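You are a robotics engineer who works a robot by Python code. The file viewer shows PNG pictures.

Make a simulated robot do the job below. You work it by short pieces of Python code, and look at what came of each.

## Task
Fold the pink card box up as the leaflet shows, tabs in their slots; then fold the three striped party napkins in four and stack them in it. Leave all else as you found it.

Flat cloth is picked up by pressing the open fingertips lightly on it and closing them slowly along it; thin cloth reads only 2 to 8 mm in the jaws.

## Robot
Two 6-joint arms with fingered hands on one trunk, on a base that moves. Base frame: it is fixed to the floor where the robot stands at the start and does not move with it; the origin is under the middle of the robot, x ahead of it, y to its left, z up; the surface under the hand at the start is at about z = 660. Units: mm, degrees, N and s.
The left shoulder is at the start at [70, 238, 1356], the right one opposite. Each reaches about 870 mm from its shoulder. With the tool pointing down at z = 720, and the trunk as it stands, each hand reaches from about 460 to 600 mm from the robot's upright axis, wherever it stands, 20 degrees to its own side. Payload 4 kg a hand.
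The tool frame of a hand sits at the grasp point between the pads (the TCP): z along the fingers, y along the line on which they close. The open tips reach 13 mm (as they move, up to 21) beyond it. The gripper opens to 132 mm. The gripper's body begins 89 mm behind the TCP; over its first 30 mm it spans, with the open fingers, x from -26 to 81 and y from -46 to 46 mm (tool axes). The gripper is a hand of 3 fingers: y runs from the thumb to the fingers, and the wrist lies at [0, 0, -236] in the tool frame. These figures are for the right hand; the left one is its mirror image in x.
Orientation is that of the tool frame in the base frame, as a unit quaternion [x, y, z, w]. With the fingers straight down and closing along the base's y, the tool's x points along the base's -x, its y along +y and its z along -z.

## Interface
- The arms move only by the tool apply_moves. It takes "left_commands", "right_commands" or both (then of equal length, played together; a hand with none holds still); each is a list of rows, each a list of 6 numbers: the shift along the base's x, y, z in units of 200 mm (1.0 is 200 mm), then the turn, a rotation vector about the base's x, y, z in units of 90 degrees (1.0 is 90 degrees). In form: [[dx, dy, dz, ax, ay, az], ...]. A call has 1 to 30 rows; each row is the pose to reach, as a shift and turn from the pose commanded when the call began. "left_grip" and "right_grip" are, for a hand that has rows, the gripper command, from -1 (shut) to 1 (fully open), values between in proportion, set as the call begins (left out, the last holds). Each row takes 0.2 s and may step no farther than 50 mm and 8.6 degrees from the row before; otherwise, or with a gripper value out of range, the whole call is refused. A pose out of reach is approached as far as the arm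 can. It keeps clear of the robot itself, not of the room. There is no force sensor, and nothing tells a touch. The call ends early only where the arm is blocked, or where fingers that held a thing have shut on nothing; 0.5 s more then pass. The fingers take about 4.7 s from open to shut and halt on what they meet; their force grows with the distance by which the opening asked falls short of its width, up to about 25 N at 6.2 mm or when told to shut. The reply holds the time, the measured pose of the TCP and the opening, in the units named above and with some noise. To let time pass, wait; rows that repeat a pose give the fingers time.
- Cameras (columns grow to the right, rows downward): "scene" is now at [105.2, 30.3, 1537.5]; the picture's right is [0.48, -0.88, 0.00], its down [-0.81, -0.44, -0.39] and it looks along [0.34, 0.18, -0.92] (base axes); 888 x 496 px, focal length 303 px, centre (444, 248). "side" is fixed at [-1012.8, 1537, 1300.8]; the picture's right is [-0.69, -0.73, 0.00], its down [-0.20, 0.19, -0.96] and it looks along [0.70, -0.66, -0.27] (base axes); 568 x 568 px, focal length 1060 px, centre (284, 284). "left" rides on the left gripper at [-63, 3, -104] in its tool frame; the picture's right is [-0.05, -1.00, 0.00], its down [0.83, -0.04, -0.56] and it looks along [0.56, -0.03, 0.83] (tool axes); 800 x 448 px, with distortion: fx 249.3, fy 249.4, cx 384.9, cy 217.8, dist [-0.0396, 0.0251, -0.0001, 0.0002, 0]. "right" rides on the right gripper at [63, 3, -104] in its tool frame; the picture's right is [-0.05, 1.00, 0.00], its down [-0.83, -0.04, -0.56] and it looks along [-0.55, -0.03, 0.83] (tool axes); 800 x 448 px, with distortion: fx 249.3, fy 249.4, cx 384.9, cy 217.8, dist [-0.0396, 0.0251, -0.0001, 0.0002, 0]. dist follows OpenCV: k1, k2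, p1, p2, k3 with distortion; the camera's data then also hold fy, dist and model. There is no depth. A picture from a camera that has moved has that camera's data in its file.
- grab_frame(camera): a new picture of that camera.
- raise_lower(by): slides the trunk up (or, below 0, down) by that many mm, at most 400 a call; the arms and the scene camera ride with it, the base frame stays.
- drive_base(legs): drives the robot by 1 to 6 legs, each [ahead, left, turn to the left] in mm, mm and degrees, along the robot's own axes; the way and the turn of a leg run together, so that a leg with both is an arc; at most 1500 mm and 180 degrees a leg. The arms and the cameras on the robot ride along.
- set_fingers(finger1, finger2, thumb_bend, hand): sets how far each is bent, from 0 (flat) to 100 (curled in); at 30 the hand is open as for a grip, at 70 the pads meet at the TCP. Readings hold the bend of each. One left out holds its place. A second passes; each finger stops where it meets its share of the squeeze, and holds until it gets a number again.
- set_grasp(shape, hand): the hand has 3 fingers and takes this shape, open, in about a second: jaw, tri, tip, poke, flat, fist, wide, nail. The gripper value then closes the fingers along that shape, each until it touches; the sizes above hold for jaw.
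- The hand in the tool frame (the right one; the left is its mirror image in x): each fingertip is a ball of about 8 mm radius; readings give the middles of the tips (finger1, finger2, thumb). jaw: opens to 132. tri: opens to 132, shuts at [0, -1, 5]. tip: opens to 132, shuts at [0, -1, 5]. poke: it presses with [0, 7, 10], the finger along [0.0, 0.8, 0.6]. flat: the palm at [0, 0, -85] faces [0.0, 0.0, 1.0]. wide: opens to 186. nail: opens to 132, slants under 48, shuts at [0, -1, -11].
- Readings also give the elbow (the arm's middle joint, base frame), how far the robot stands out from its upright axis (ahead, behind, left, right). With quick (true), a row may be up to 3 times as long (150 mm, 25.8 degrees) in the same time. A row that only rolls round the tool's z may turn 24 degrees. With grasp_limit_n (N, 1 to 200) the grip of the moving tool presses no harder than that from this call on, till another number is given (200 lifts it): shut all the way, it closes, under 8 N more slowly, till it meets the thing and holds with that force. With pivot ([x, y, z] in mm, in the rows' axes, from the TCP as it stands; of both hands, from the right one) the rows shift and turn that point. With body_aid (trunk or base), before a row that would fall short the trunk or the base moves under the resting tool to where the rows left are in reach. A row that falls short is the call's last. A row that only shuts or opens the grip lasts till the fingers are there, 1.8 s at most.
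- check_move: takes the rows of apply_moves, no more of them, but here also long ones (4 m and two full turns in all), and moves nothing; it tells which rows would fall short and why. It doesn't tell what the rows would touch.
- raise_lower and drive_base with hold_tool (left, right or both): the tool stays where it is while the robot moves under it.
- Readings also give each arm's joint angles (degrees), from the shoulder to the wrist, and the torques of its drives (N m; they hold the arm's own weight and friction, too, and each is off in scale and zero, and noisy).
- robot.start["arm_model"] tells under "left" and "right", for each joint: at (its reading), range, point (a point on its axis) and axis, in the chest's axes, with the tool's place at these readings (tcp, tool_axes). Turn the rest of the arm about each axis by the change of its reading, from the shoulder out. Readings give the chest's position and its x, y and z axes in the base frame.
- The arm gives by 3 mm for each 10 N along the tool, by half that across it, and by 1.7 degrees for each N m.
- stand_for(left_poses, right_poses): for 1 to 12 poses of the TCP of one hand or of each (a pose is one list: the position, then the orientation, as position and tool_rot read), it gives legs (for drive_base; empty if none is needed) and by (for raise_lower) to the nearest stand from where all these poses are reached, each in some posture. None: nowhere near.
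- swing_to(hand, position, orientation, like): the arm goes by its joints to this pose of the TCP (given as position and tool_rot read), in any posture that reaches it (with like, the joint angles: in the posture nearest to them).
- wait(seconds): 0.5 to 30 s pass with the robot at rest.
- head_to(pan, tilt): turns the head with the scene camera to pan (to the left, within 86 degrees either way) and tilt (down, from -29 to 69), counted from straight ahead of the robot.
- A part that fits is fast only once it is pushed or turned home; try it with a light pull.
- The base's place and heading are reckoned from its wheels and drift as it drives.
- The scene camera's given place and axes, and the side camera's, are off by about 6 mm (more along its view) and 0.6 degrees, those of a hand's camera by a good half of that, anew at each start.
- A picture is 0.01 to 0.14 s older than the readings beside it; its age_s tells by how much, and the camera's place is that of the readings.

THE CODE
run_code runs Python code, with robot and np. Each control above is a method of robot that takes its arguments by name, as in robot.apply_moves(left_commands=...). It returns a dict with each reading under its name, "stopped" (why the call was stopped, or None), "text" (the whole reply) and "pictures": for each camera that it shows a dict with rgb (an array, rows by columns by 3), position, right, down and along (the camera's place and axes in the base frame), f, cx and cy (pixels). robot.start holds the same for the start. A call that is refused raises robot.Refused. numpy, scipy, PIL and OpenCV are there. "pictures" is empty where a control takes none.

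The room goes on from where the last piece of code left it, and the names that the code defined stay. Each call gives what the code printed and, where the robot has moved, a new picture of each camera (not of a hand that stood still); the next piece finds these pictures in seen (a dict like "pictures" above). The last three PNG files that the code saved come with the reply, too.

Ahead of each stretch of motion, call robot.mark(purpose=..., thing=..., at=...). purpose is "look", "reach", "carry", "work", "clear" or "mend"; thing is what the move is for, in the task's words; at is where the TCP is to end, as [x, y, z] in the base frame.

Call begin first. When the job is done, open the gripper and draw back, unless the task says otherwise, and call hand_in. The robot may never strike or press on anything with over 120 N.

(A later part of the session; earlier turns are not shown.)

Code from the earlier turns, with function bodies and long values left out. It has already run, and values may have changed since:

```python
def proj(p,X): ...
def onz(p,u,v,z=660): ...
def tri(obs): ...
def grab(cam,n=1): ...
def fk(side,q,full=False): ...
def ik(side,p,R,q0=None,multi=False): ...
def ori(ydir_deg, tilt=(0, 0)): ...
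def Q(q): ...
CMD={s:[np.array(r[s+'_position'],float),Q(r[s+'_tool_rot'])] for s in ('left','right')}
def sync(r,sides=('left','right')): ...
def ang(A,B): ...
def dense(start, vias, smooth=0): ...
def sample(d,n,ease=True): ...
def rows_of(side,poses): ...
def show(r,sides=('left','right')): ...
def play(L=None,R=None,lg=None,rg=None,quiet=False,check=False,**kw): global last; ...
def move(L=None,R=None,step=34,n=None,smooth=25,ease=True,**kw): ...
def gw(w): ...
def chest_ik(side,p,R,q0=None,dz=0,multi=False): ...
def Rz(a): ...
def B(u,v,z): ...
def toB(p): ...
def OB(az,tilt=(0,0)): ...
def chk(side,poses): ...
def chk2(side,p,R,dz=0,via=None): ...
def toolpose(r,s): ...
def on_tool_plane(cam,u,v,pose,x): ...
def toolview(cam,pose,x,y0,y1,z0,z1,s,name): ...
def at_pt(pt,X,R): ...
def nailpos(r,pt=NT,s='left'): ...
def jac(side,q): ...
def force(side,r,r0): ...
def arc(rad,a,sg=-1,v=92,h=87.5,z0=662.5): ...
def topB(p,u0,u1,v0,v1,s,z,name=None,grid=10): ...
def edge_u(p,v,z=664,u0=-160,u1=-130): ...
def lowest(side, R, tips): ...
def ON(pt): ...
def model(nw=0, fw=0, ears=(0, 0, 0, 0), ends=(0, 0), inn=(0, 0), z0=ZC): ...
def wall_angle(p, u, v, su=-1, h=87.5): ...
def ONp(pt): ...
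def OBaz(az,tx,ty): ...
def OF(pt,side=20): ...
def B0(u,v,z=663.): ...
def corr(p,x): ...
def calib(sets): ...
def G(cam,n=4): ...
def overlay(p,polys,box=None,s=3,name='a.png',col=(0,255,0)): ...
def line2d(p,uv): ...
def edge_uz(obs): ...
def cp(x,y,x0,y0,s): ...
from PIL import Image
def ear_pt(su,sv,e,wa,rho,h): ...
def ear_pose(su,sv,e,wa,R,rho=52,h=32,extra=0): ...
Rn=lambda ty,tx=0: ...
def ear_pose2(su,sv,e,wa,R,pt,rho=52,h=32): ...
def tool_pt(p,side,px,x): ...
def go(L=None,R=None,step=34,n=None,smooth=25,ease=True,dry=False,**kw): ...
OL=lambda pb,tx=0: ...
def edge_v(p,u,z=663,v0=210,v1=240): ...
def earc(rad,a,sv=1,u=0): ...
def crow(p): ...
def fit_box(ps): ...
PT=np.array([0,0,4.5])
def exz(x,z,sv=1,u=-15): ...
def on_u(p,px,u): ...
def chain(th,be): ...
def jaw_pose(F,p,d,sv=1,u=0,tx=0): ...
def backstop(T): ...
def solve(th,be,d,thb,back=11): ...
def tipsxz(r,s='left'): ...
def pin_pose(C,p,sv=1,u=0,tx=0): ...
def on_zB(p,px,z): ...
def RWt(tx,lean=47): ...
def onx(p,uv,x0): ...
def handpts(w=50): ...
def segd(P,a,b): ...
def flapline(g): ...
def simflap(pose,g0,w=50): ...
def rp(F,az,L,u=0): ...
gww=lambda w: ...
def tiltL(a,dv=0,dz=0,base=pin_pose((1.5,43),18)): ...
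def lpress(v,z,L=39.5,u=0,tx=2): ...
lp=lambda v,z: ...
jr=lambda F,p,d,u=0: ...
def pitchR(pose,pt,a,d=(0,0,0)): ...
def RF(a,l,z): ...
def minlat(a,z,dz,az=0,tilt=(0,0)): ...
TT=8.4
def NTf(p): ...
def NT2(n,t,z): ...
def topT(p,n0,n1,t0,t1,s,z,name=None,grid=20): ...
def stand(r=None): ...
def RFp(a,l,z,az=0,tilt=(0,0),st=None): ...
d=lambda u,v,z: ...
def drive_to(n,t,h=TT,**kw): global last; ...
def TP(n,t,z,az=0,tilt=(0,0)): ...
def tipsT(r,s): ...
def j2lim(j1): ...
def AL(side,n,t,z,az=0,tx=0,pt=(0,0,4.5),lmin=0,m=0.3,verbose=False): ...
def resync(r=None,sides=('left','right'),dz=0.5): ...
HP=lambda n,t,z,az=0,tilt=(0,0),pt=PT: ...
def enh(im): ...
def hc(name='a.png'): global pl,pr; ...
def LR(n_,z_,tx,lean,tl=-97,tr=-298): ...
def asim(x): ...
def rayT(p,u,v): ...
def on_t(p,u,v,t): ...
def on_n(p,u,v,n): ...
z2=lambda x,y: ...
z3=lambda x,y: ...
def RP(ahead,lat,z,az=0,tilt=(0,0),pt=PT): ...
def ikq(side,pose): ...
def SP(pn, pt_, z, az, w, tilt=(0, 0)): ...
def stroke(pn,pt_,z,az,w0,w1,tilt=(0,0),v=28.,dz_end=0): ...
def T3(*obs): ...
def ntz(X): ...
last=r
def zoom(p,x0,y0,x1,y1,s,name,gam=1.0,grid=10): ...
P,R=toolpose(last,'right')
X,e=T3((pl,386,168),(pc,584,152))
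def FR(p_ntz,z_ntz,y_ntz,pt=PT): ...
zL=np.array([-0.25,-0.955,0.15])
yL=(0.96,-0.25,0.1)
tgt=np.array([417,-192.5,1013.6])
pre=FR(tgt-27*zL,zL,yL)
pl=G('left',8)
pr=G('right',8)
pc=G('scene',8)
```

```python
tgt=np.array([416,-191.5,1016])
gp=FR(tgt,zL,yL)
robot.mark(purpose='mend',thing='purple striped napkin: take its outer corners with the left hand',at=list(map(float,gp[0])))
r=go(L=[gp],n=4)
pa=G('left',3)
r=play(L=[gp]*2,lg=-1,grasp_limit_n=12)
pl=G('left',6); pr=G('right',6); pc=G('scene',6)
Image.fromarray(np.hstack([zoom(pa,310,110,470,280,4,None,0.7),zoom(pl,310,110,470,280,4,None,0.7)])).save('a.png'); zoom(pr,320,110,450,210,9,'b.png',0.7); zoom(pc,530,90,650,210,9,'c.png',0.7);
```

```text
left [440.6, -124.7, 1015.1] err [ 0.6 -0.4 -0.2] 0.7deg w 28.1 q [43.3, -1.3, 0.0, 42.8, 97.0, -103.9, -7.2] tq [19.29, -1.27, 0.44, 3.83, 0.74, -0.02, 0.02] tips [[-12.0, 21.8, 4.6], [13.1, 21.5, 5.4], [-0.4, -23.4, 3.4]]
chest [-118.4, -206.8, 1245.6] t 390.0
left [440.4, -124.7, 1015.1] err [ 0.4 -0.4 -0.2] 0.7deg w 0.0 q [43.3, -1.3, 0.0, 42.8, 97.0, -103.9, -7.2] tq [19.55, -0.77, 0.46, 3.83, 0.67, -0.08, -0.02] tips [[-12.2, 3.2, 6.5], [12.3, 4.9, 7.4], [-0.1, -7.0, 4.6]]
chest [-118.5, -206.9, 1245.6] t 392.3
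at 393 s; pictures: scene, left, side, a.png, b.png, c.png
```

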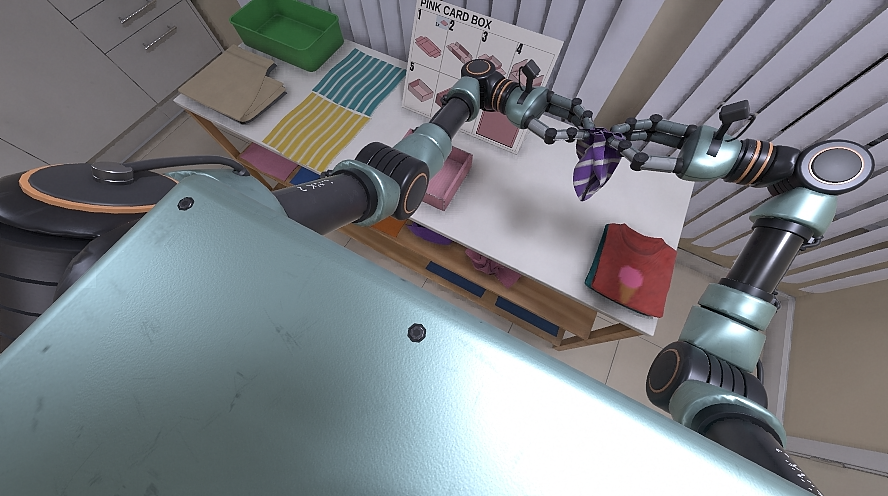

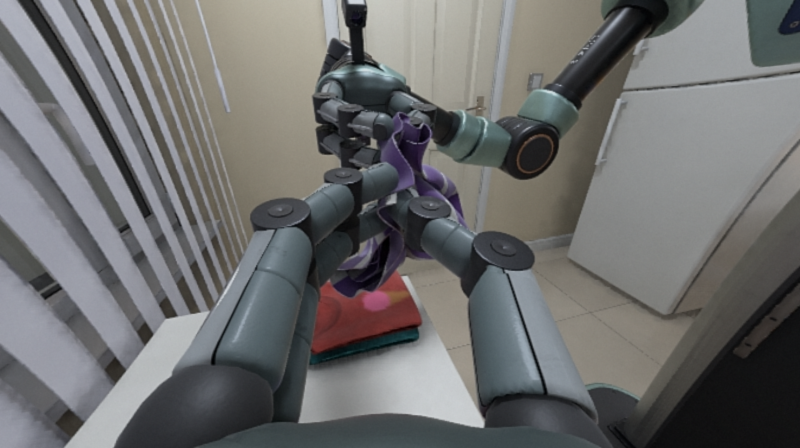

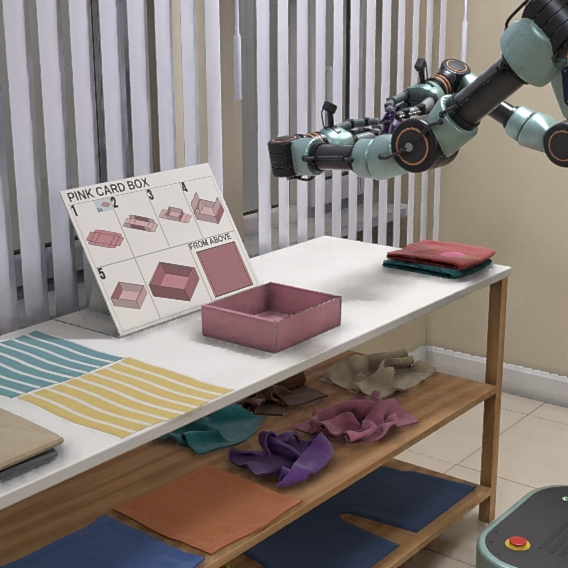

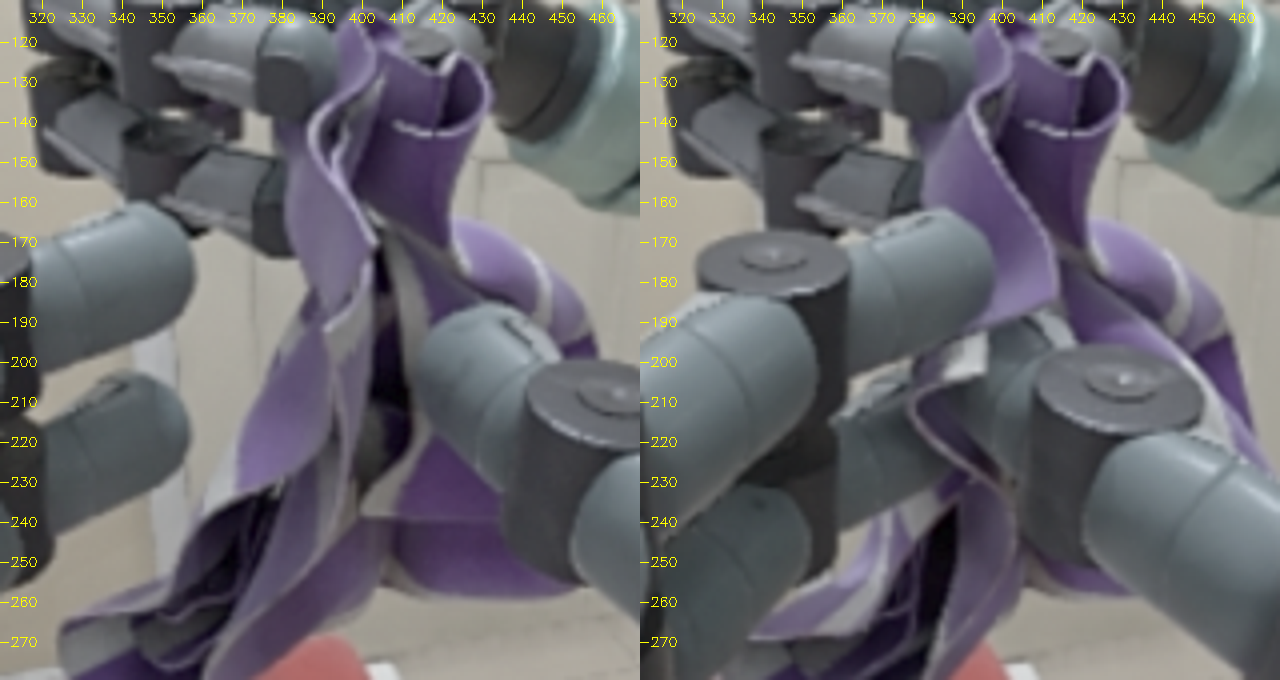

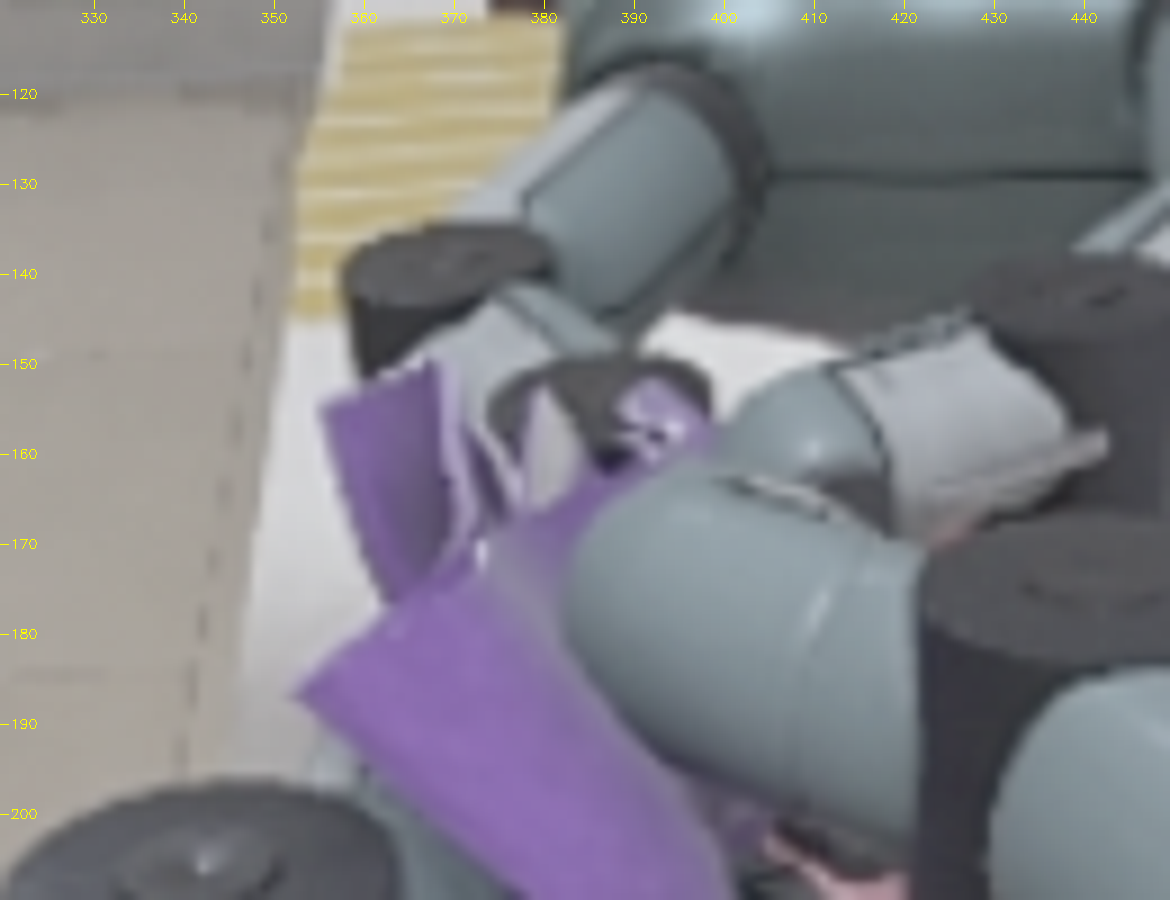

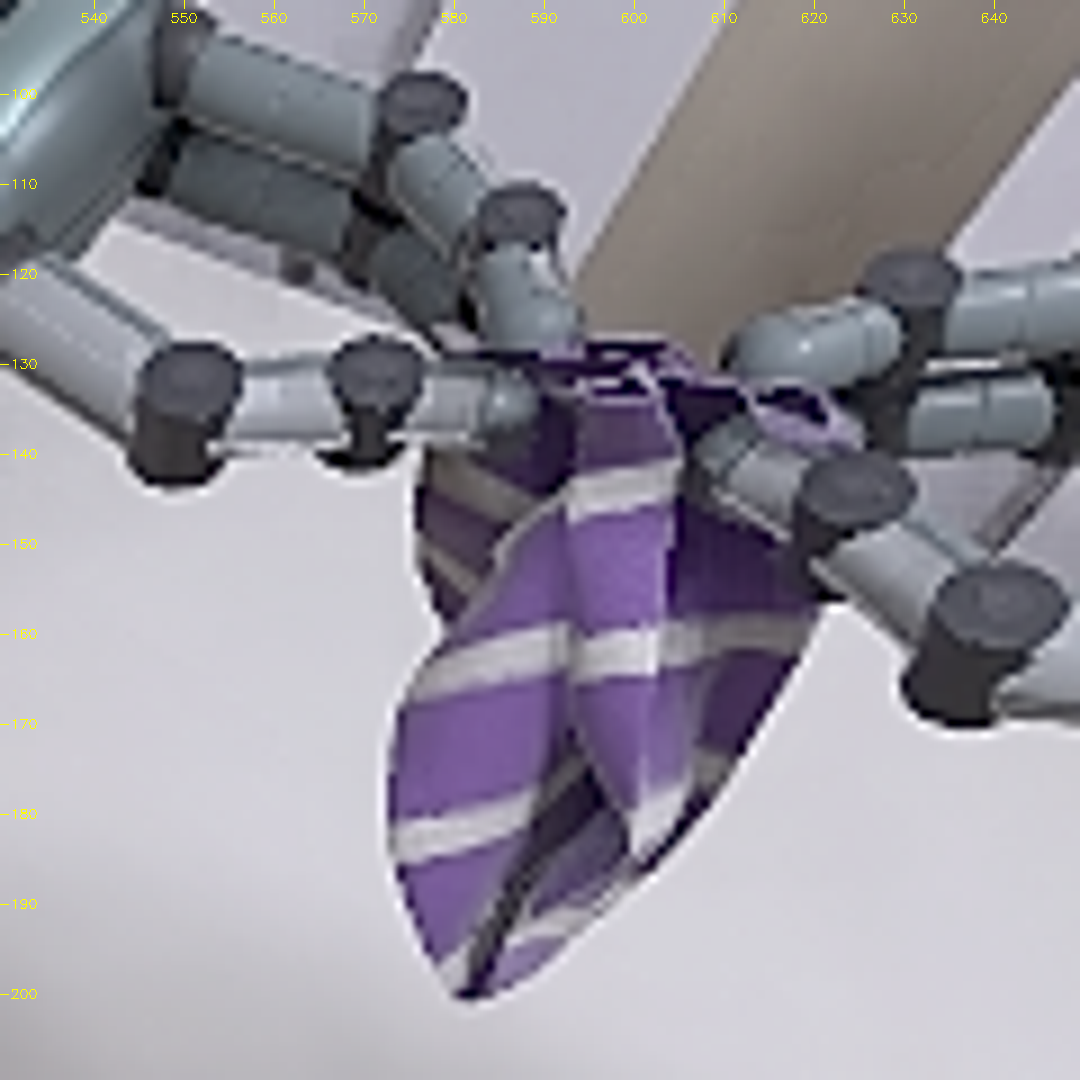

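```python
robot.mark(purpose='mend',thing='purple striped napkin: let it fall open',at=list(map(float,NT2(400,-370,900))))
cr=CMD['right']; cl=CMD['left']
Rr=[HP(400,-235,1035,0,(0,-75))]*3+[HP(400,-238,1036,0,(0,-75)),HP(400,-246,1038,0,(0,-75)),HP(400,-260,1041,0,(0,-75)),HP(400,-278,1042,0,(0,-75))]
r=play(R=Rr,rg=gww(50))
pc=G('scene',3); zoom(pc,500,80,680,260,6,'c.png',0.8)
r=go(L=[HP(420,-180,1005,0,(0,50))],R=[HP(402,-340,990,0,(0,-78)),HP(410,-360,860,0,(0,-80))],n=11,smooth=20)
pl=G('left',4); pr=G('right',4); ps=G('side',6); pc=G('scene',4)
zoom(ps,270,110,450,320,6,'a.png',0.85,20); zoom(pc,480,80,680,280,6,'b.png',0.85,20);
```

```text
right [437.1, -221.2, 1046.1] err [ 0.1 -0.3  2.9] 0.8deg w 49.7 q [29.8, 13.8, 0.0, 86.6, 90.9, -96.6, 25.5] tq [12.41, 1.84, -0.13, 5.64, 0.72, 0.34, -0.04] tips [[12.2, 32.3, 4.9], [-12.1, 33.2, 5.5], [-0.8, -34.2, 4.1]]
chest [-118.5, -206.7, 1245.6] t 395.3
left [441.2, -114.2, 1007.5] err [-0.1 -0.9 -0.4] 0.8deg w 0.0 q [37.5, -7.2, 0.0, 85.9, 47.9, -110.0, 27.6] tq [18.54, -2.45, 0.46, 3.62, 0.46, 0.14, -0.03] tips [[-12.2, 3.2, 6.5], [12.3, 4.9, 7.4], [-0.1, -7.0, 4.6]]
right [458.8, -301.1, 863.0] err [-0.  -0.5  2.2] 1.0deg w 49.7 q [35.3, 17.2, 0.0, 37.8, 92.0, -100.7, -17.6] tq [12.0, 4.02, 0.05, 5.49, 0.78, -0.19, -0.02] tips [[12.2, 32.3, 4.9], [-12.1, 33.2, 5.5], [-0.8, -34.2, 4.1]]
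chest [-118.3, -207.5, 1245.6] t 399.2
at 400 s; pictures: scene, right, left, side, c.png, a.png, b.png
```

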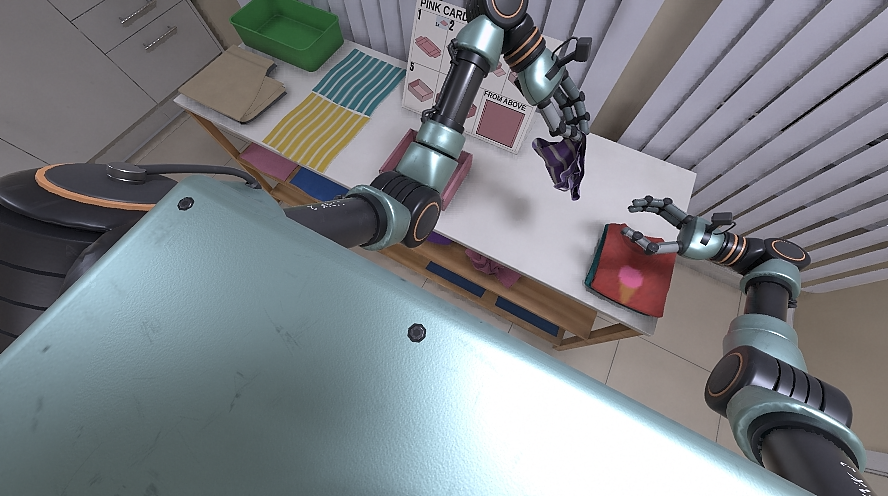

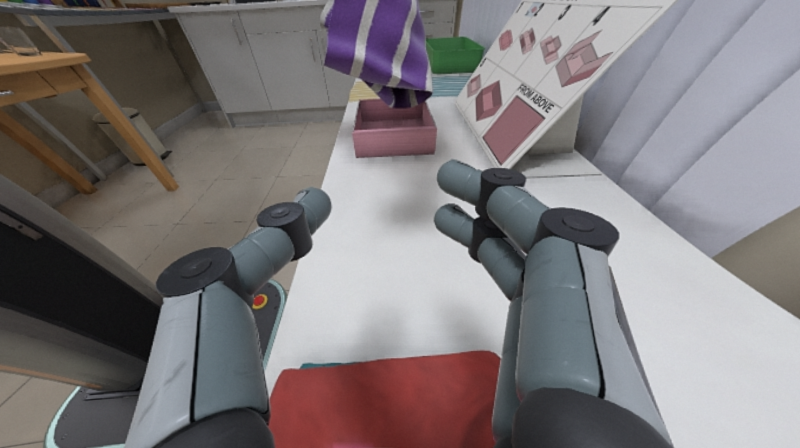

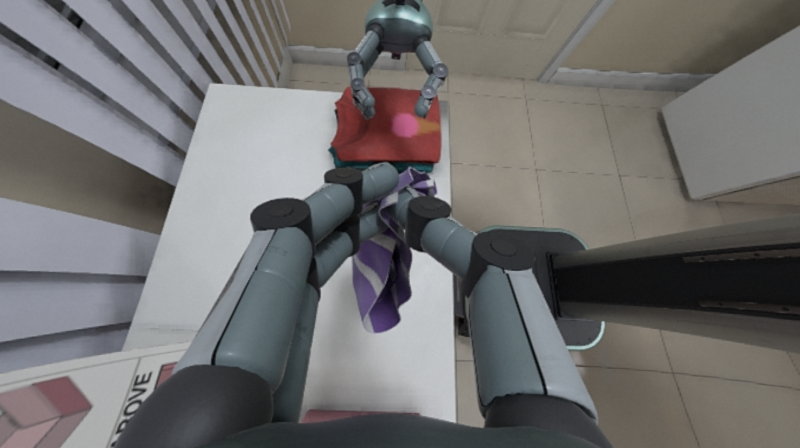

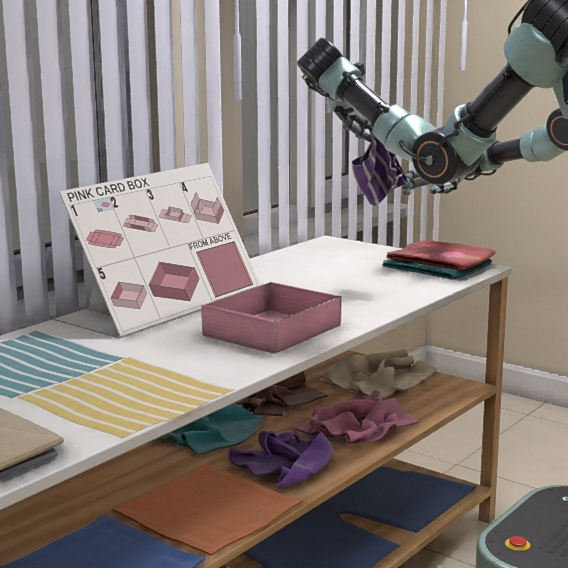

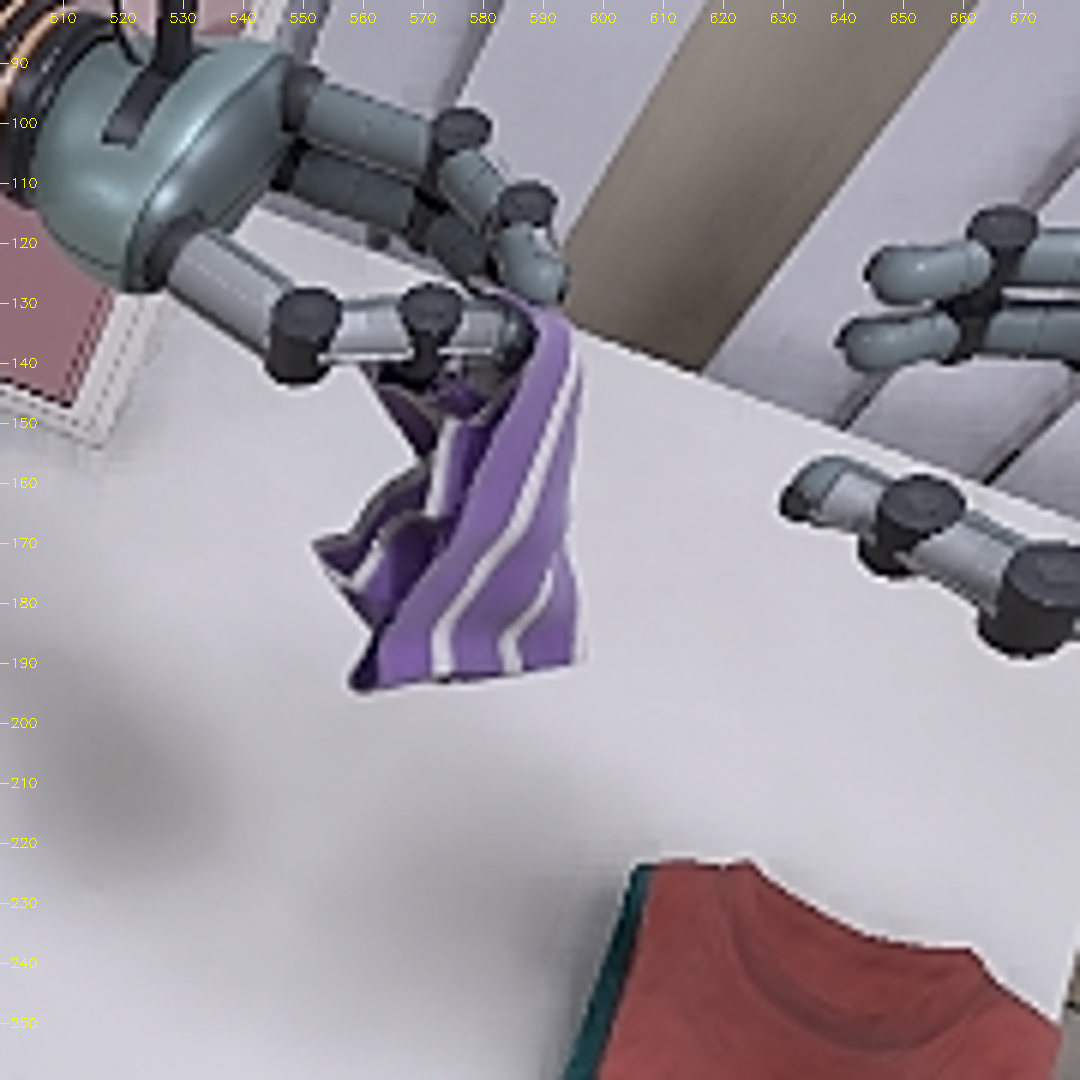

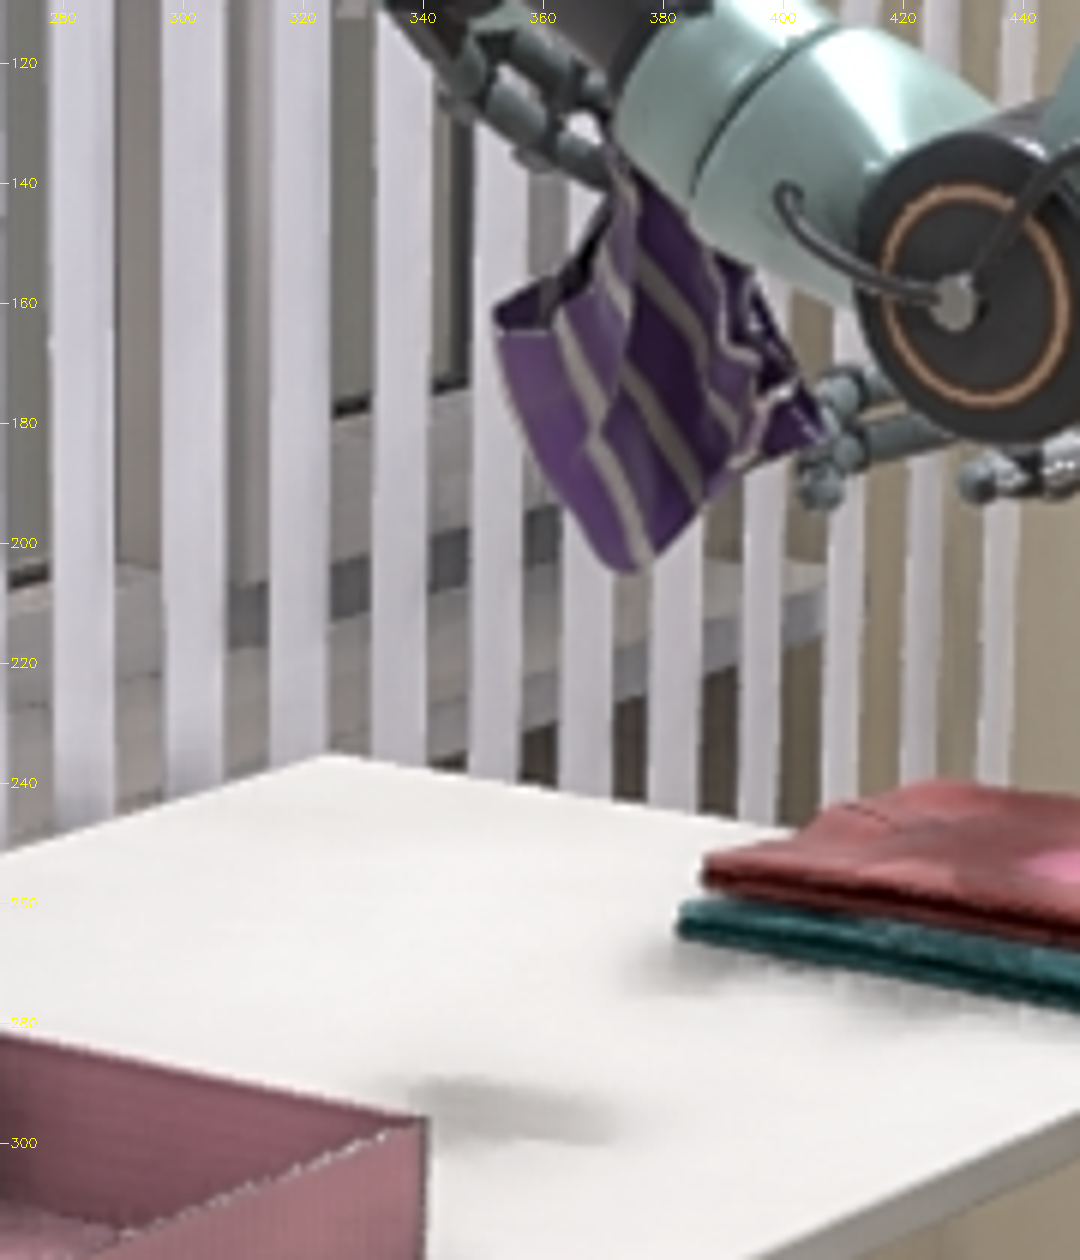

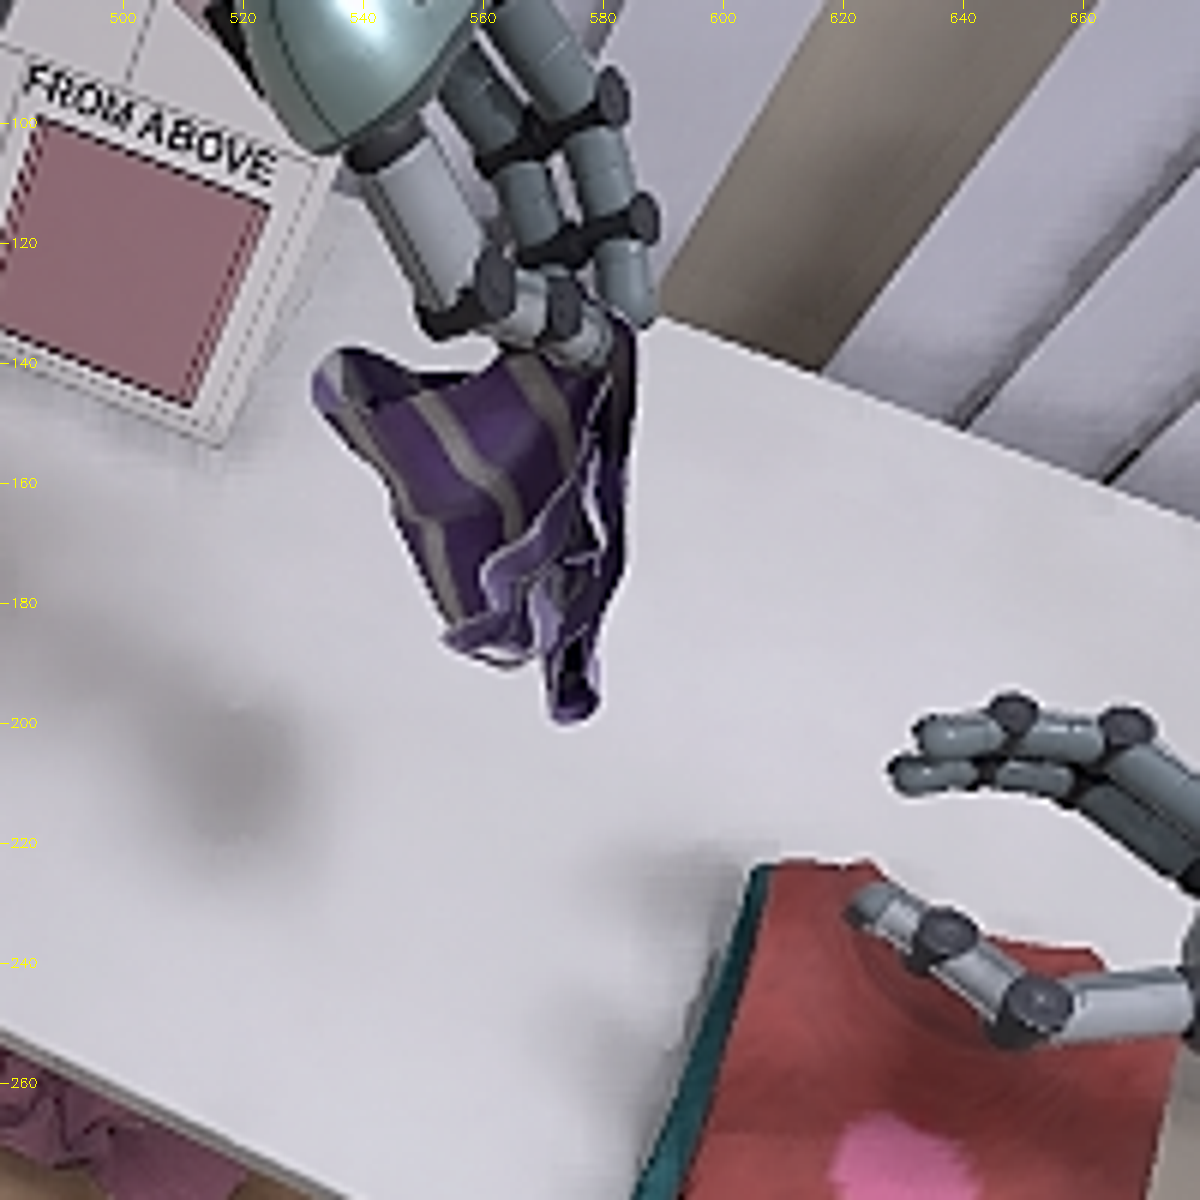

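```python
pl=G('left',8); pr=G('right',8); ps=G('side',10); pc=G('scene',10)
zoom(pc,525,120,605,210,13,'a.png',0.65); zoom(pl,340,150,460,340,6,'b.png',0.7); zoom(pr,300,0,460,120,8,'c.png',0.7);
```

```text
at 400 s; pictures: a.png, b.png, c.png
```

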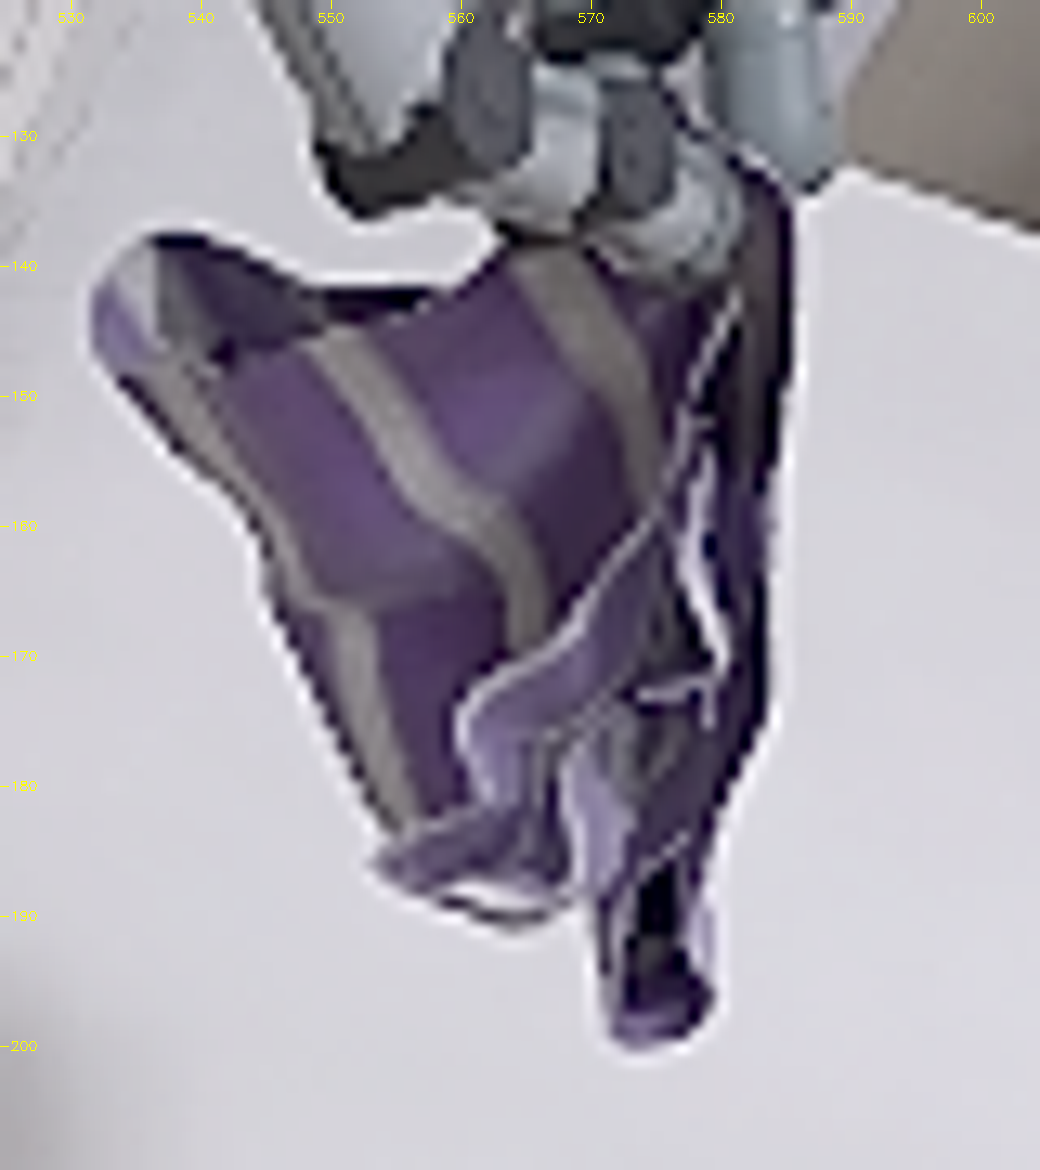

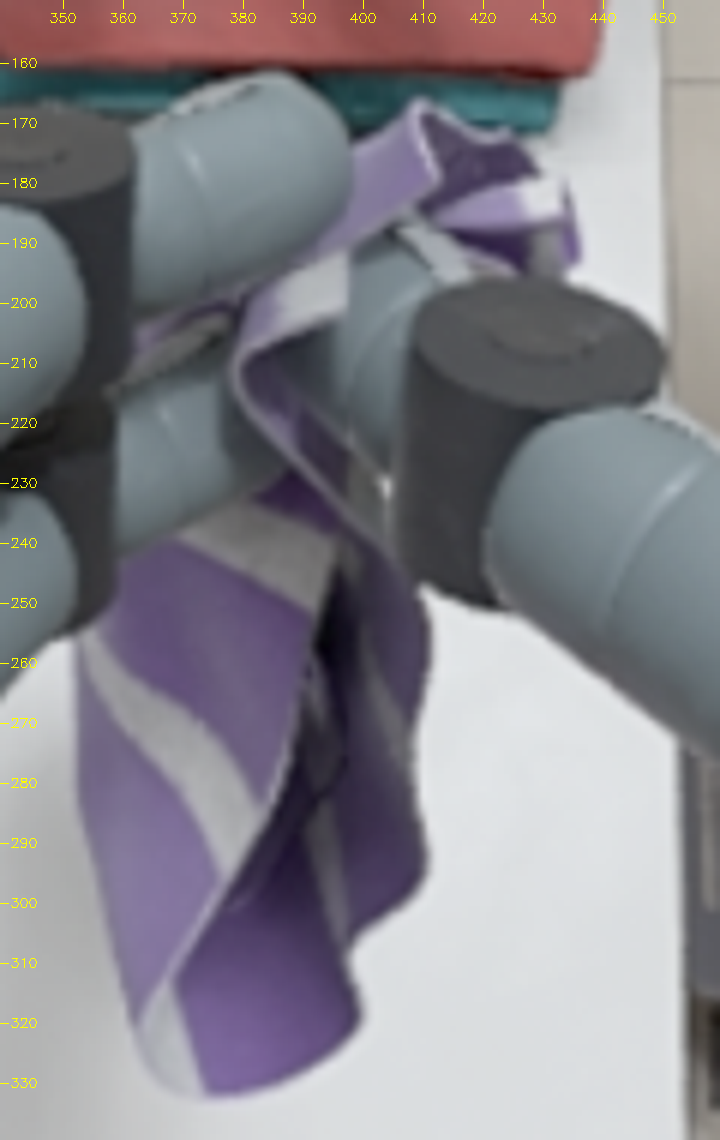

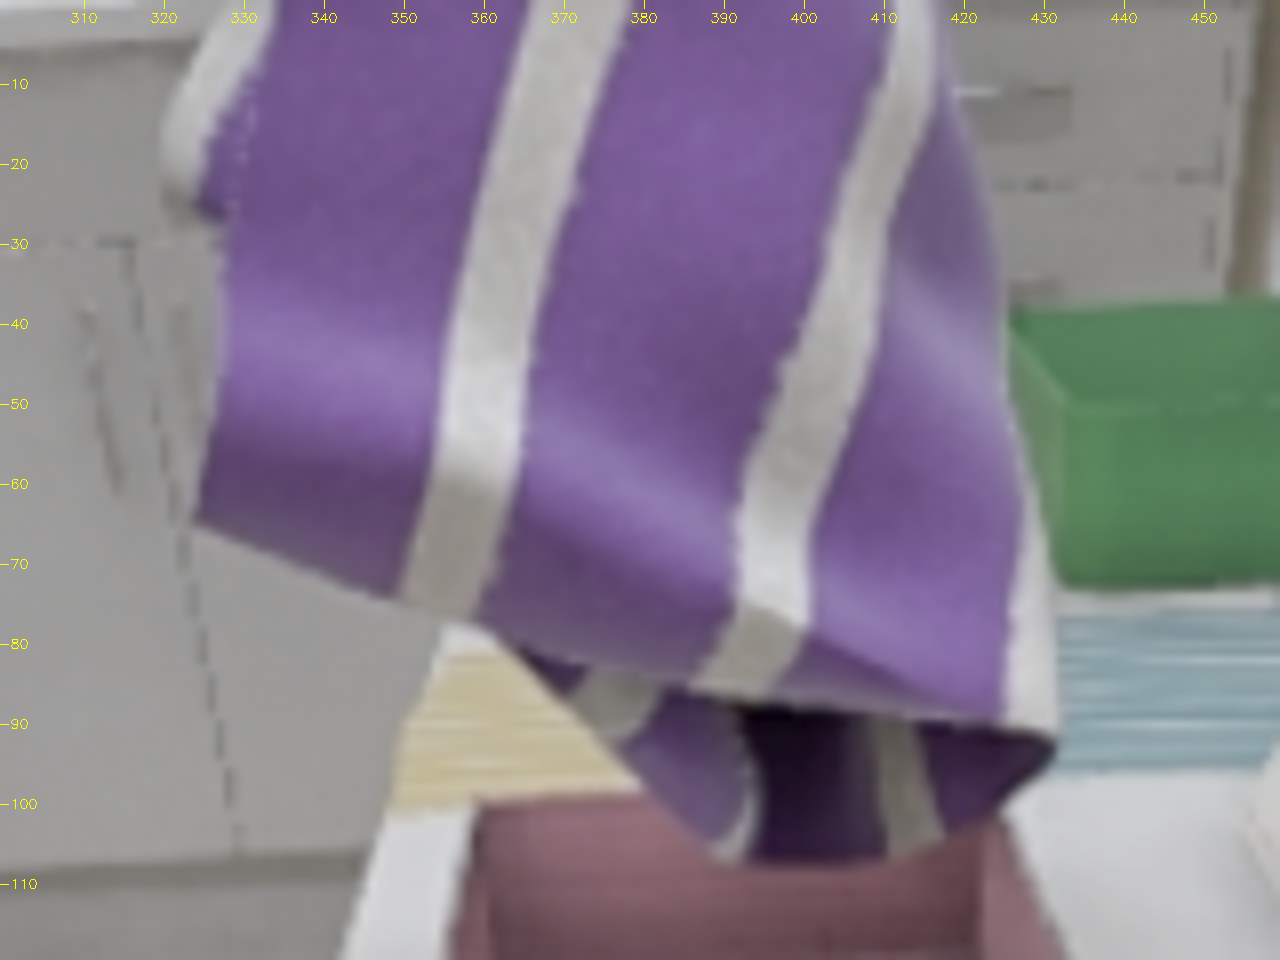

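```python
zoom(ps,345,125,420,210,13,'a.png',0.6)
def epi(p1,u,v,p2,ds):
    d=np.array(p1['along'])+np.array(p1['right'])*(u-p1['cx'])/p1['f']+np.array(p1['down'])*(v-p1['cy'])/p1['f']
    o=np.array(p1['position']); out=[]
    for z in ds:
        X=o+d*(z-o[2])/d[2]; out.append((ntz(X).tolist(),np.round(proj(p2,X),1).tolist()))
    return out
for uv in [(575,159),(560,175),(554,186),(574,199),(579,153),(580,171)]:
    print(uv,epi(pc,*uv,ps,[980,950,920,890]))
X,e=T3((pc,574,199),(pr,324,65)); print('left lobe',ntz(X),np.round(e,1).tolist(),proj(ps,X))
X,e=T3((pc,565,190),(pr,321,20)); print('right lobe',ntz(X),np.round(e,1).tolist(),proj(ps,X))
```

```text
(575, 159) [([391.3, -196.3, 980.0], [390.4, 144.9]), ([420.3, -198.8, 950.0], [378.9, 157.8]), ([449.4, -201.2, 920.0], [367.8, 170.4]), ([478.4, -203.7, 890.0], [356.9, 182.7])]
(560, 175) [([344.7, -184.4, 980.0], [406.7, 147.5]), ([370.6, -186.1, 950.0], [395.9, 160.8]), ([396.5, -187.7, 920.0], [385.4, 173.8]), ([422.5, -189.4, 890.0], [375.1, 186.5])]
(554, 186) [([317.6, -183.2, 980.0], [417.9, 148.7]), ([341.7, -184.8, 950.0], [407.6, 162.2]), ([365.8, -186.4, 920.0], [397.6, 175.4]), ([389.9, -188.0, 890.0], [387.8, 188.3])]
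(574, 199) [([308.9, -222.9, 980.0], [431.5, 146.8]), ([332.4, -227.1, 950.0], [422.2, 160.0]), ([355.9, -231.4, 920.0], [413.0, 172.9]), ([379.4, -235.6, 890.0], [404.1, 185.5])]
(579, 153) [([408.0, -198.3, 980.0], [384.1, 144.1]), ([438.1, -200.9, 950.0], [372.4, 156.9]), ([468.2, -203.5, 920.0], [361.0, 169.4]), ([498.4, -206.1, 890.0], [349.8, 181.6])]
(580, 171) [([370.0, -213.0, 980.0], [403.4, 144.8]), ([397.6, -216.6, 950.0], [392.7, 157.7]), ([425.2, -220.2, 920.0], [382.2, 170.3]), ([452.9, -223.7, 890.0], [371.9, 182.6])]
left lobe [ 368.  -234.2  901.9] [[-0.2, 0.9], [1.5, -1.7]] [408.54595963 180.61736893]
right lobe [ 364.2 -208.1  926.1] [[0.2, -0.7], [-1.2, 1.5]] [403.87711474 171.13817814]
at 400 s; pictures: a.png
```

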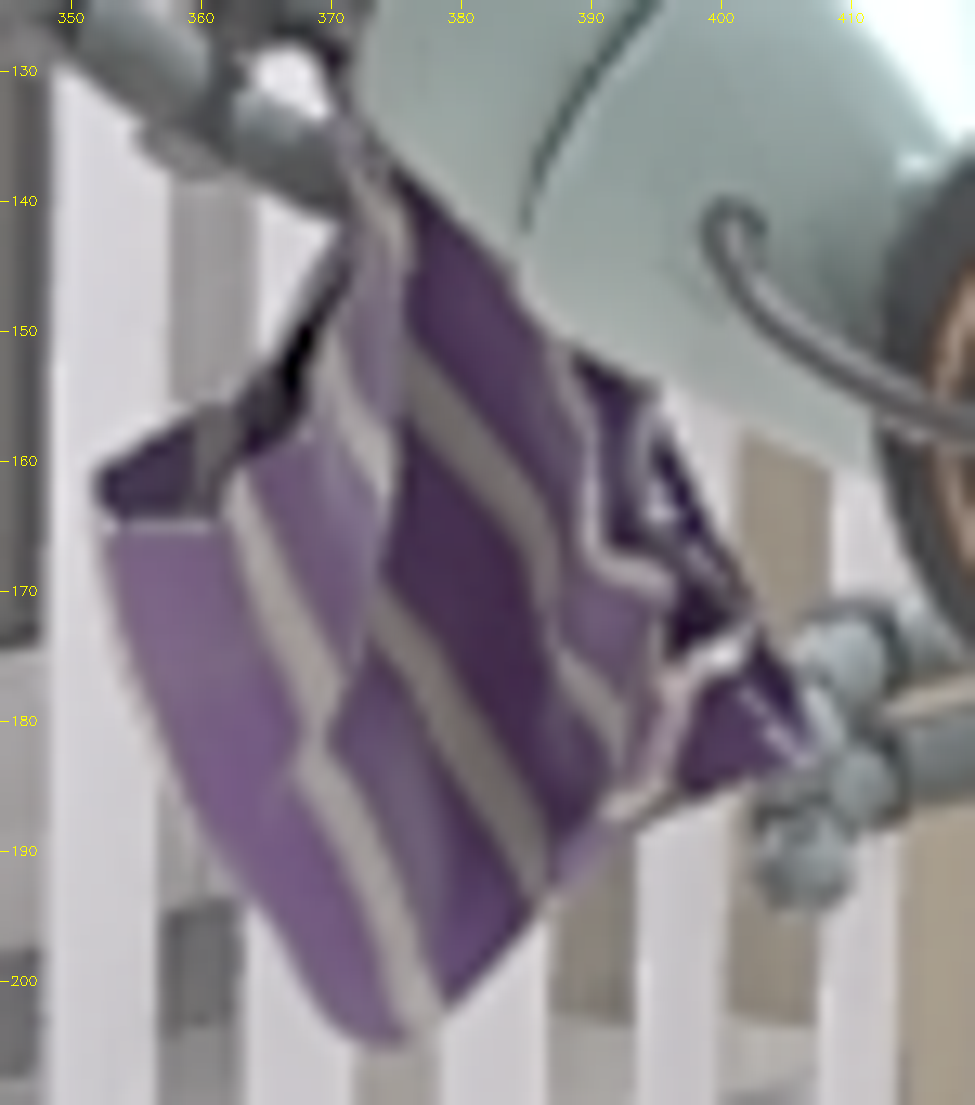

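```python
def marg(side,pose):
    e,q=chest_ik(side,*pose,multi=True); return round(float(e),1),round(float(q[1]-j2lim(q[0])),1),q.round().tolist()
def Lp(n_,t_,z_,rot,lean=50):
    return at_pt(PT,NT2(n_,t_,z_),Rz(TT+rot)@ori(0,(0,lean)))
for rot in (45,60,75):
  for n_,t_,z_ in [(470,-130,960),(500,-140,960)]:
    w=np.array([n_,t_,z_])+Rz(rot)@np.array([-36,-7,-70.]); a=Rz(rot)@np.array([0.87,0.1,-0.48]); y=Rz(rot)@np.array([0,-1.,0])
    print(rot,(n_,t_,z_),'L',marg('left',Lp(n_,t_,z_,rot)),'R',marg('right',FR(w,a,y)))
```

```text
45 (470, -130, 960) L (0.0, -0.3, [21.0, -10.0, 0.0, 103.0, 23.0, -86.0, 52.0]) R (0.0, -8.9, [11.0, -18.0, 0.0, 95.0, 31.0, -67.0, 36.0])
45 (500, -140, 960) L (0.0, 0.1, [26.0, -11.0, 0.0, 95.0, 23.0, -83.0, 52.0]) R (0.0, -5.3, [16.0, -14.0, 0.0, 88.0, 34.0, -65.0, 37.0])
60 (470, -130, 960) L (0.0, -11.3, [16.0, -20.0, 0.0, 108.0, 5.0, -81.0, 59.0]) R (0.0, -0.1, [21.0, -10.0, 0.0, 83.0, 46.0, -76.0, 28.0])
60 (500, -140, 960) L (0.0, -9.8, [21.0, -20.0, 0.0, 101.0, 5.0, -78.0, 60.0]) R (0.0, 3.3, [27.0, -8.0, 0.0, 75.0, 48.0, -74.0, 26.0])
75 (470, -130, 960) L (29.7, -14.0, [15.0, -23.0, 0.0, 108.0, -5.0, -76.0, 69.0]) R (0.0, 7.1, [33.0, -6.0, 0.0, 64.0, 55.0, -84.0, 15.0])
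75 (500, -140, 960) L (25.2, -13.4, [20.0, -23.0, 0.0, 101.0, -6.0, -73.0, 71.0]) R (0.0, 11.1, [40.0, -4.0, 0.0, 52.0, 57.0, -82.0, 11.0])
at 400 s; pictures: none, as the robot has not moved
```

```python
rot=48; pin=np.array([500,-125,960.])
w=pin+Rz(rot)@np.array([-36,-7,-70.]); aR=Rz(rot+16)@np.array([0.87,0.1,-0.48]); yR=Rz(rot+16)@np.array([0,-1.,0])
Lt=Lp(*pin,rot); Rt=FR(w-60*aR,aR,yR)
print(marg('left',Lt),marg('right',Rt),marg('right',FR(w+10*aR,aR,yR)),w)
robot.mark(purpose='mend',thing='purple striped napkin: take one ply with the right hand',at=list(map(float,Rt[0])))
r=go(L=[Lp(462,-140,985,22),Lt],R=[Rt],n=12,smooth=20,rg=gww(26))
pr=G('right',8); ps=G('side',8); pc=G('scene',8)
zoom(pr,270,0,500,240,5,'a.png',0.7,20); zoom(pc,480,70,620,210,8,'b.png',0.65)
```

```text
(0.0, 0.9, [25.0, -10.0, 0.0, 97.0, 22.0, -83.0, 54.0]) (0.0, 7.5, [25.0, -3.0, 0.0, 82.0, 53.0, -82.0, 28.0]) (0.0, 1.6, [29.0, -10.0, 0.0, 70.0, 48.0, -75.0, 22.0]) [ 481.11331195 -156.43712796  890.        ]
left [509.3, -49.2, 962.9] err [-0.7 -0.5  0. ] 0.7deg w 0.0 q [24.7, -10.3, 0.0, 98.1, 20.8, -83.0, 54.6] tq [15.42, -3.29, 0.49, 3.87, 0.29, 0.49, -0.07] tips [[-12.7, 2.6, 6.3], [11.8, 4.7, 6.3], [-0.1, -7.0, 4.6]]
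right [487.8, -140.4, 923.4] err [-0.2 -0.5  2.4] 0.9deg w 24.8 q [24.5, -2.5, 0.0, 83.5, 54.5, -81.5, 28.2] tq [12.01, -2.01, -0.11, 6.54, 0.67, 0.27, 0.0] tips [[11.8, 21.8, 6.0], [-12.0, 21.1, 5.1], [0.0, -22.0, 4.0]]
chest [-119.2, -206.6, 1245.6] t 402.8
at 405 s; pictures: scene, right, left, side, a.png, b.png
```

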